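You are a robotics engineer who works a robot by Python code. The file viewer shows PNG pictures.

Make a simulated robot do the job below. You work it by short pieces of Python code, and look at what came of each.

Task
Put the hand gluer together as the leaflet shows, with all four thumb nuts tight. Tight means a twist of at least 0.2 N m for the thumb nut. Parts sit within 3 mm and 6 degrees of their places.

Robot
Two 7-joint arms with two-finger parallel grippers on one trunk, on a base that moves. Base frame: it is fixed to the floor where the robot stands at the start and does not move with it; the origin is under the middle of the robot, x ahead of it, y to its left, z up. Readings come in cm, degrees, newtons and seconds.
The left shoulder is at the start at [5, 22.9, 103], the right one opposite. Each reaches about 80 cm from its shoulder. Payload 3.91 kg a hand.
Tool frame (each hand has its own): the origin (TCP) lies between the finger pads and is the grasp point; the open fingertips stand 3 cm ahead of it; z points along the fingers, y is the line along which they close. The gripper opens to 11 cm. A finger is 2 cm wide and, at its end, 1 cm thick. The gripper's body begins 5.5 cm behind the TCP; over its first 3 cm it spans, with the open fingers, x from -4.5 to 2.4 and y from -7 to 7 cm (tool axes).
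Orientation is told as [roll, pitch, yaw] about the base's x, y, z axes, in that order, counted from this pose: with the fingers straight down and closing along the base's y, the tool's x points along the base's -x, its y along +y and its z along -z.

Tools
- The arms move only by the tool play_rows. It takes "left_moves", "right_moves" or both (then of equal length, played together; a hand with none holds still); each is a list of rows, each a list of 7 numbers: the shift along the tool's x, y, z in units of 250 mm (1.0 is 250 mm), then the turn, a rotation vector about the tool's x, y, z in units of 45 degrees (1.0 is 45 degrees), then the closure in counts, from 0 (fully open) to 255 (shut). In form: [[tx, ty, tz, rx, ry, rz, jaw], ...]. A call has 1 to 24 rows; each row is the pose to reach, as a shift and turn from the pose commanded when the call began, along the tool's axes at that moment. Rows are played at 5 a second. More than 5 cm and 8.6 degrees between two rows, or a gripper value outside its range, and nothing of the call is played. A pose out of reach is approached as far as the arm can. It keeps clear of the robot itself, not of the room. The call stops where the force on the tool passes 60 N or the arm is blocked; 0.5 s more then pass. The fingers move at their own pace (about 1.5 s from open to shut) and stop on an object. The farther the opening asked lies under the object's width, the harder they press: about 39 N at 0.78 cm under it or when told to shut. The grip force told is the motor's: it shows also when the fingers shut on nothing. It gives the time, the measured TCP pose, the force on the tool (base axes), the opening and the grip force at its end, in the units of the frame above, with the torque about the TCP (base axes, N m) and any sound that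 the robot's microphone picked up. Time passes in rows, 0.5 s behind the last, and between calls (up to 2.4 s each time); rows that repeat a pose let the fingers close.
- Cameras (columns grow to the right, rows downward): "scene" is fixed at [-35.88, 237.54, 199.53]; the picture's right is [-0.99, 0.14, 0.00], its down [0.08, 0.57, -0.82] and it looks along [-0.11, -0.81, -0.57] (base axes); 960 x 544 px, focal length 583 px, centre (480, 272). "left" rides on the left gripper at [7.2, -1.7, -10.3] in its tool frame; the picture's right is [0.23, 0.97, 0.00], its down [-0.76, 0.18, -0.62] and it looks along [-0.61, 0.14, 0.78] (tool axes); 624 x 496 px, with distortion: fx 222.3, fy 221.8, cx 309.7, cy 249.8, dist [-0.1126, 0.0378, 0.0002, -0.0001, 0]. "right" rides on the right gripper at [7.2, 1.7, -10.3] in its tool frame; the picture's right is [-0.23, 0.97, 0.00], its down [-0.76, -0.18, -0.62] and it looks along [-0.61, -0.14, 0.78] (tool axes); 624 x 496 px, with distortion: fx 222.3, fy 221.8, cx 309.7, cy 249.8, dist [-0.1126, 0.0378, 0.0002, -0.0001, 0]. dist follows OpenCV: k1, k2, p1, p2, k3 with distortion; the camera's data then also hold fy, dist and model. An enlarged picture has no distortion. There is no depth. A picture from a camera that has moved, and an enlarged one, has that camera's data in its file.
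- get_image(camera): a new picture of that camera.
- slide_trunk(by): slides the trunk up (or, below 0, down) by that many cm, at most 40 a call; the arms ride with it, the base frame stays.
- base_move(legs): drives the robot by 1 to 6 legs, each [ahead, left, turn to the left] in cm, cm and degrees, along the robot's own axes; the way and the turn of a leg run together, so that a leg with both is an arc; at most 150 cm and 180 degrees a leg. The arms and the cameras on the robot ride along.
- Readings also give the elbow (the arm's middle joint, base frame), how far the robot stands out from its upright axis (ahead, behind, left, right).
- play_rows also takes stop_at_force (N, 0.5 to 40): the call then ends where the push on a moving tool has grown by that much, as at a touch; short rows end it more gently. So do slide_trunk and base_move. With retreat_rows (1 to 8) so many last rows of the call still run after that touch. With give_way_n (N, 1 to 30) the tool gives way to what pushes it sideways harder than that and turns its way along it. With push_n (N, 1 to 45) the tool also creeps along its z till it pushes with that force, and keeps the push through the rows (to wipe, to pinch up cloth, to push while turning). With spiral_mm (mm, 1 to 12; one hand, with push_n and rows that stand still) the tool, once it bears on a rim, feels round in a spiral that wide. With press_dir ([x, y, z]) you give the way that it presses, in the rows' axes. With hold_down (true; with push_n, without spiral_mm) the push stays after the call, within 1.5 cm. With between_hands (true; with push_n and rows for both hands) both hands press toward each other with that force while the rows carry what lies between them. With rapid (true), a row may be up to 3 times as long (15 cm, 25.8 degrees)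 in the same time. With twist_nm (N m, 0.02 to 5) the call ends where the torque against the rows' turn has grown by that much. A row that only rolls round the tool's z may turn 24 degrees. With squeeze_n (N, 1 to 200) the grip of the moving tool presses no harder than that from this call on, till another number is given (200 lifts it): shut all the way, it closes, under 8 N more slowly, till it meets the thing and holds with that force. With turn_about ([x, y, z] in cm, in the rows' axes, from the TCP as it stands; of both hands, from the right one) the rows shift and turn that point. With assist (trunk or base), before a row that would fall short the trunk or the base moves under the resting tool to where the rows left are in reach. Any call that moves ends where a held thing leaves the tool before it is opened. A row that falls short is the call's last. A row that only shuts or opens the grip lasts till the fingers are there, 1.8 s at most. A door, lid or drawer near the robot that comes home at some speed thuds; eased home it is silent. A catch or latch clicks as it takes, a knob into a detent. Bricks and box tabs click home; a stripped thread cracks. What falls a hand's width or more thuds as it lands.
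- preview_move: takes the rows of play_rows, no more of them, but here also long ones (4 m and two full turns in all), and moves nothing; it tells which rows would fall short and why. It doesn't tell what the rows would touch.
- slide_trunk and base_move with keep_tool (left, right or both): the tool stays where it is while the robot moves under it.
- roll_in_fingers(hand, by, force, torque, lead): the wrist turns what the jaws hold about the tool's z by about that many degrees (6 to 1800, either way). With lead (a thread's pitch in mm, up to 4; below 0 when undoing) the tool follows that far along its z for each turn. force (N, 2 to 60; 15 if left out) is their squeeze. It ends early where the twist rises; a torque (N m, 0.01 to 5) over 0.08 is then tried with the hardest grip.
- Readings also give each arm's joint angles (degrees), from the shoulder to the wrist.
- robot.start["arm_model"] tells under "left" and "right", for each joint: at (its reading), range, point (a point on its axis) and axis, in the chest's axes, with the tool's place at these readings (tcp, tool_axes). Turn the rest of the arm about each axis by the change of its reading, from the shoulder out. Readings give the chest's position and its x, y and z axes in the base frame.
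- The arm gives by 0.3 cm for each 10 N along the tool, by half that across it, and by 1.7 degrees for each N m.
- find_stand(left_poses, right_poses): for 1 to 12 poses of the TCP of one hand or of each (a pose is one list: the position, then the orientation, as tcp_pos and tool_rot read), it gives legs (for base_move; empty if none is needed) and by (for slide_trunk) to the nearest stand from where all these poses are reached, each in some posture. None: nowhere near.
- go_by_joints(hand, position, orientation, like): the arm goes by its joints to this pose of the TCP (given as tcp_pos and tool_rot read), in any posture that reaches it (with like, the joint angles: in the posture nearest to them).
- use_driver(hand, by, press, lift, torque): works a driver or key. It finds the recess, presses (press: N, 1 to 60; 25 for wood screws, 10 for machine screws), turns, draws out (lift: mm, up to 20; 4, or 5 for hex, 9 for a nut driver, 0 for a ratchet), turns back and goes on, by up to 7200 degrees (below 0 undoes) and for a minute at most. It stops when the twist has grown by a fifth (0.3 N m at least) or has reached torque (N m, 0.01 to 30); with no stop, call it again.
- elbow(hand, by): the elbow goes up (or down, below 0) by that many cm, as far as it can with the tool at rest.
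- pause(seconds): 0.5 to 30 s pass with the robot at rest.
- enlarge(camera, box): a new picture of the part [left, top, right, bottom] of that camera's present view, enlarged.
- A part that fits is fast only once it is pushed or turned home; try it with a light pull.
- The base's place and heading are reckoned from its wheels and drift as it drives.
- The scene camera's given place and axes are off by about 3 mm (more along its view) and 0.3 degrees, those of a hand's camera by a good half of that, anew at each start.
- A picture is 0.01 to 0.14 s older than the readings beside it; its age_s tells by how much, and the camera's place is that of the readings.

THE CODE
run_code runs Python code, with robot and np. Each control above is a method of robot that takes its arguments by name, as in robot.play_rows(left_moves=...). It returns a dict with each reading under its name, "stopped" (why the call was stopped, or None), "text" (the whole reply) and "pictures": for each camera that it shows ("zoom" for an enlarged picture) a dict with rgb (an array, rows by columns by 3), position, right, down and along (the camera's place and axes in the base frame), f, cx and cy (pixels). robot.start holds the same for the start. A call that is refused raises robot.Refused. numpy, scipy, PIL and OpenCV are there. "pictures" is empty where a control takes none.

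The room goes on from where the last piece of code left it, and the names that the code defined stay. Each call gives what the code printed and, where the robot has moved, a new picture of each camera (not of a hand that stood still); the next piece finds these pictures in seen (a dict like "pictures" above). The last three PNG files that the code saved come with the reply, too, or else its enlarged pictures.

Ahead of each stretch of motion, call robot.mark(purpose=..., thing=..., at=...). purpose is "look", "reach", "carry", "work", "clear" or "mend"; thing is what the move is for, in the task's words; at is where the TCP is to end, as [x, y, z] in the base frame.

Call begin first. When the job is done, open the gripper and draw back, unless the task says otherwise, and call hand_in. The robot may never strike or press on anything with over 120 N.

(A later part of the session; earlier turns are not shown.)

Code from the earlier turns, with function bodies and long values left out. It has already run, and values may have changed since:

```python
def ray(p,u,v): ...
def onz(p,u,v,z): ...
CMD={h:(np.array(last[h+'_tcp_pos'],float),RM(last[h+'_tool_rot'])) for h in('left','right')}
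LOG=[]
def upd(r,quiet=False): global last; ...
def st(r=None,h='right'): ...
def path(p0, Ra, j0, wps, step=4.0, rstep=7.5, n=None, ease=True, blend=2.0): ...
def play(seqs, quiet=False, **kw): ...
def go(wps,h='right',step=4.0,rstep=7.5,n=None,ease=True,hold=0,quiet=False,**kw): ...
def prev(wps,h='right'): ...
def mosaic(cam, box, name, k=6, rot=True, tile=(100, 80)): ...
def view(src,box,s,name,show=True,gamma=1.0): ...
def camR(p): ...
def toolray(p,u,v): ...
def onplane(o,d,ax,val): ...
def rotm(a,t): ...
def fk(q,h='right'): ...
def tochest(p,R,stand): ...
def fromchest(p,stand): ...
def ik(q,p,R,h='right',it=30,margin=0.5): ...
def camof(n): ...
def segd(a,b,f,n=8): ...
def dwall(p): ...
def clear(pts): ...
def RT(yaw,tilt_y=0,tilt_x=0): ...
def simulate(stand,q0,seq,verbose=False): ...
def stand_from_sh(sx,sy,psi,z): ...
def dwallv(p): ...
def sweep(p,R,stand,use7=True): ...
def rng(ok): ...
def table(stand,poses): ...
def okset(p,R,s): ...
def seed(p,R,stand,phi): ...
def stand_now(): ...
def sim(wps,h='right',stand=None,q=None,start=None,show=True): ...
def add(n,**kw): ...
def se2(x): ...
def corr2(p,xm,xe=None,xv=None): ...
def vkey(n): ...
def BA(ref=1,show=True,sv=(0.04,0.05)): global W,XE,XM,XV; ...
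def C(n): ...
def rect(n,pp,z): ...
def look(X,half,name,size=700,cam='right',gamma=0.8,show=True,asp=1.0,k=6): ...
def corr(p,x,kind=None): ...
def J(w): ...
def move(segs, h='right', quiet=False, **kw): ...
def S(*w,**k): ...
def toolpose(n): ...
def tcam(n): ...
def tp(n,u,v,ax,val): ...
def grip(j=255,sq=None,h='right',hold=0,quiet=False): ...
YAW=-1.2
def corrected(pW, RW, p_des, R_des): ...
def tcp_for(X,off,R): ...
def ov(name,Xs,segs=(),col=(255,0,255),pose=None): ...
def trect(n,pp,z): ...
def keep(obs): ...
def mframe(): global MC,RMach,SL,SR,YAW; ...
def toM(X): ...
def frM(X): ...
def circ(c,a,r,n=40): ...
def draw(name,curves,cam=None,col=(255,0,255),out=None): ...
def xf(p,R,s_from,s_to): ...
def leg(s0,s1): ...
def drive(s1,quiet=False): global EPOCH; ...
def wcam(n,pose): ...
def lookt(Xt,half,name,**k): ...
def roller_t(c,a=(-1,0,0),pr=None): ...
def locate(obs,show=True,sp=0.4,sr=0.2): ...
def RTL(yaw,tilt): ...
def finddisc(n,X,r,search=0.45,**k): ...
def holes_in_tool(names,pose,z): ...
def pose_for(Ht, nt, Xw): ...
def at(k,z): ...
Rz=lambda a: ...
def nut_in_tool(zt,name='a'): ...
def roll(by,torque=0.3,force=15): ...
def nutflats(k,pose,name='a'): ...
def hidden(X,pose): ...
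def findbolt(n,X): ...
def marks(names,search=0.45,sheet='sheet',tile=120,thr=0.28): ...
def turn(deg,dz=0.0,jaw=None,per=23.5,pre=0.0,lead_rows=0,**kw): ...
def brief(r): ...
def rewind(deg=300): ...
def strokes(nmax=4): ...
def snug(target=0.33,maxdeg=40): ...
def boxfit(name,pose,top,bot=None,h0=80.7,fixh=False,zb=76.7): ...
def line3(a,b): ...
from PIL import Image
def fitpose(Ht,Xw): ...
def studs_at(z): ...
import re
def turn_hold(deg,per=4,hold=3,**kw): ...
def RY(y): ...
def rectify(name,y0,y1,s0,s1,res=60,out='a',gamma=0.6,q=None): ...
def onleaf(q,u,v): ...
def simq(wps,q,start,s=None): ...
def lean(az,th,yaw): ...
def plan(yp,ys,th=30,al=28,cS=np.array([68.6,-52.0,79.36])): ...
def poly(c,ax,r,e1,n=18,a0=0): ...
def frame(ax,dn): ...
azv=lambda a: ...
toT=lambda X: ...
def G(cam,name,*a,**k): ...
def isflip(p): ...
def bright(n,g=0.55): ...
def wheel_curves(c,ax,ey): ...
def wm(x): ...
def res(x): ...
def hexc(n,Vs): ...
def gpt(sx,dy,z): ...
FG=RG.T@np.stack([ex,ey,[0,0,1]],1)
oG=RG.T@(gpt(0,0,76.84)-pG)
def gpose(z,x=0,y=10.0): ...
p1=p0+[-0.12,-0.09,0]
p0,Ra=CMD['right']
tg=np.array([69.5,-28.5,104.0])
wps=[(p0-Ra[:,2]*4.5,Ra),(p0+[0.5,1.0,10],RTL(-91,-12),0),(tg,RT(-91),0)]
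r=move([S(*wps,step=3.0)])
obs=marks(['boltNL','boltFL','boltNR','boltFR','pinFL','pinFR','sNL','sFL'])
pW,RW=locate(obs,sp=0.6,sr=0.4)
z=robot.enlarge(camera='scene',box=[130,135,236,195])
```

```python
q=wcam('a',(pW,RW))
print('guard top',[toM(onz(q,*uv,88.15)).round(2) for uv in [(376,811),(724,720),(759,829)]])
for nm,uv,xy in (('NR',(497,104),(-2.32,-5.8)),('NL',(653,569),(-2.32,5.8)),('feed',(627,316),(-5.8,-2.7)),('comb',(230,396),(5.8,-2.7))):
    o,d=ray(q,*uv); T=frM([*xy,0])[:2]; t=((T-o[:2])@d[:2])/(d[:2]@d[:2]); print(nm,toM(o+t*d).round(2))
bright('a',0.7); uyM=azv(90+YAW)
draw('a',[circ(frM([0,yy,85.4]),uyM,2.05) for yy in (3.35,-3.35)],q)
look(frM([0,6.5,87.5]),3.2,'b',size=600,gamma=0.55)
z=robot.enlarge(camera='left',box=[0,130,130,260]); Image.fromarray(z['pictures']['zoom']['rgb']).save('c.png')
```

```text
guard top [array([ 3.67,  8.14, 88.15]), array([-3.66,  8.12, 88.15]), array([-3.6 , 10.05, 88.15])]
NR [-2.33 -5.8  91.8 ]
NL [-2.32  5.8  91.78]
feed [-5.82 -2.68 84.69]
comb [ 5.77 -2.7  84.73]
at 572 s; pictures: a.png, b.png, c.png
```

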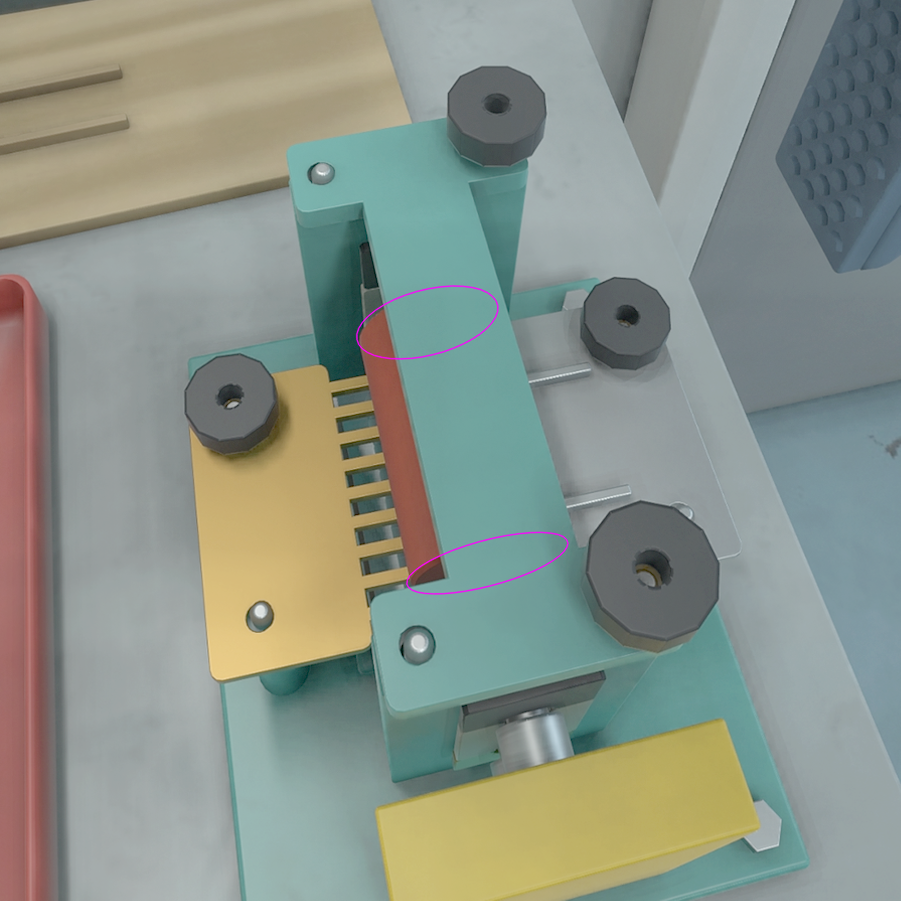

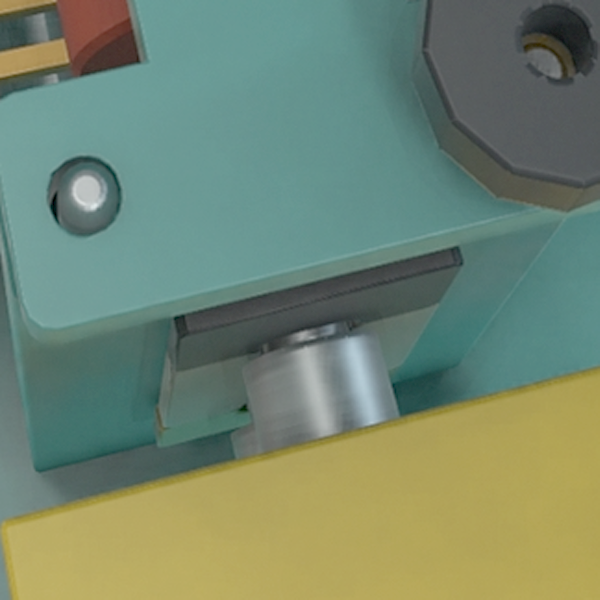

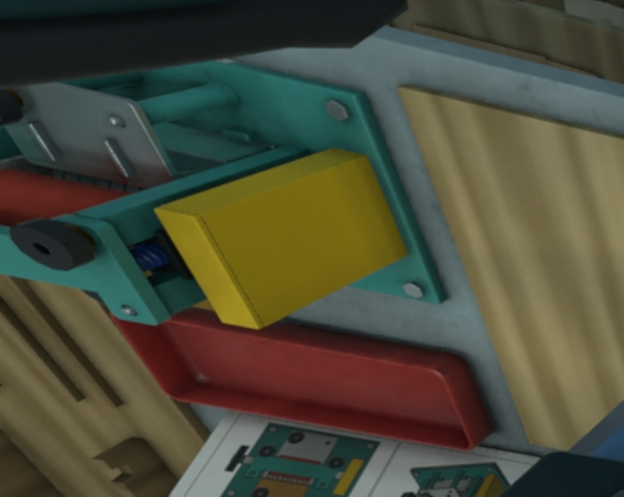

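Request:
hand_in()

```text
Handed in.
```

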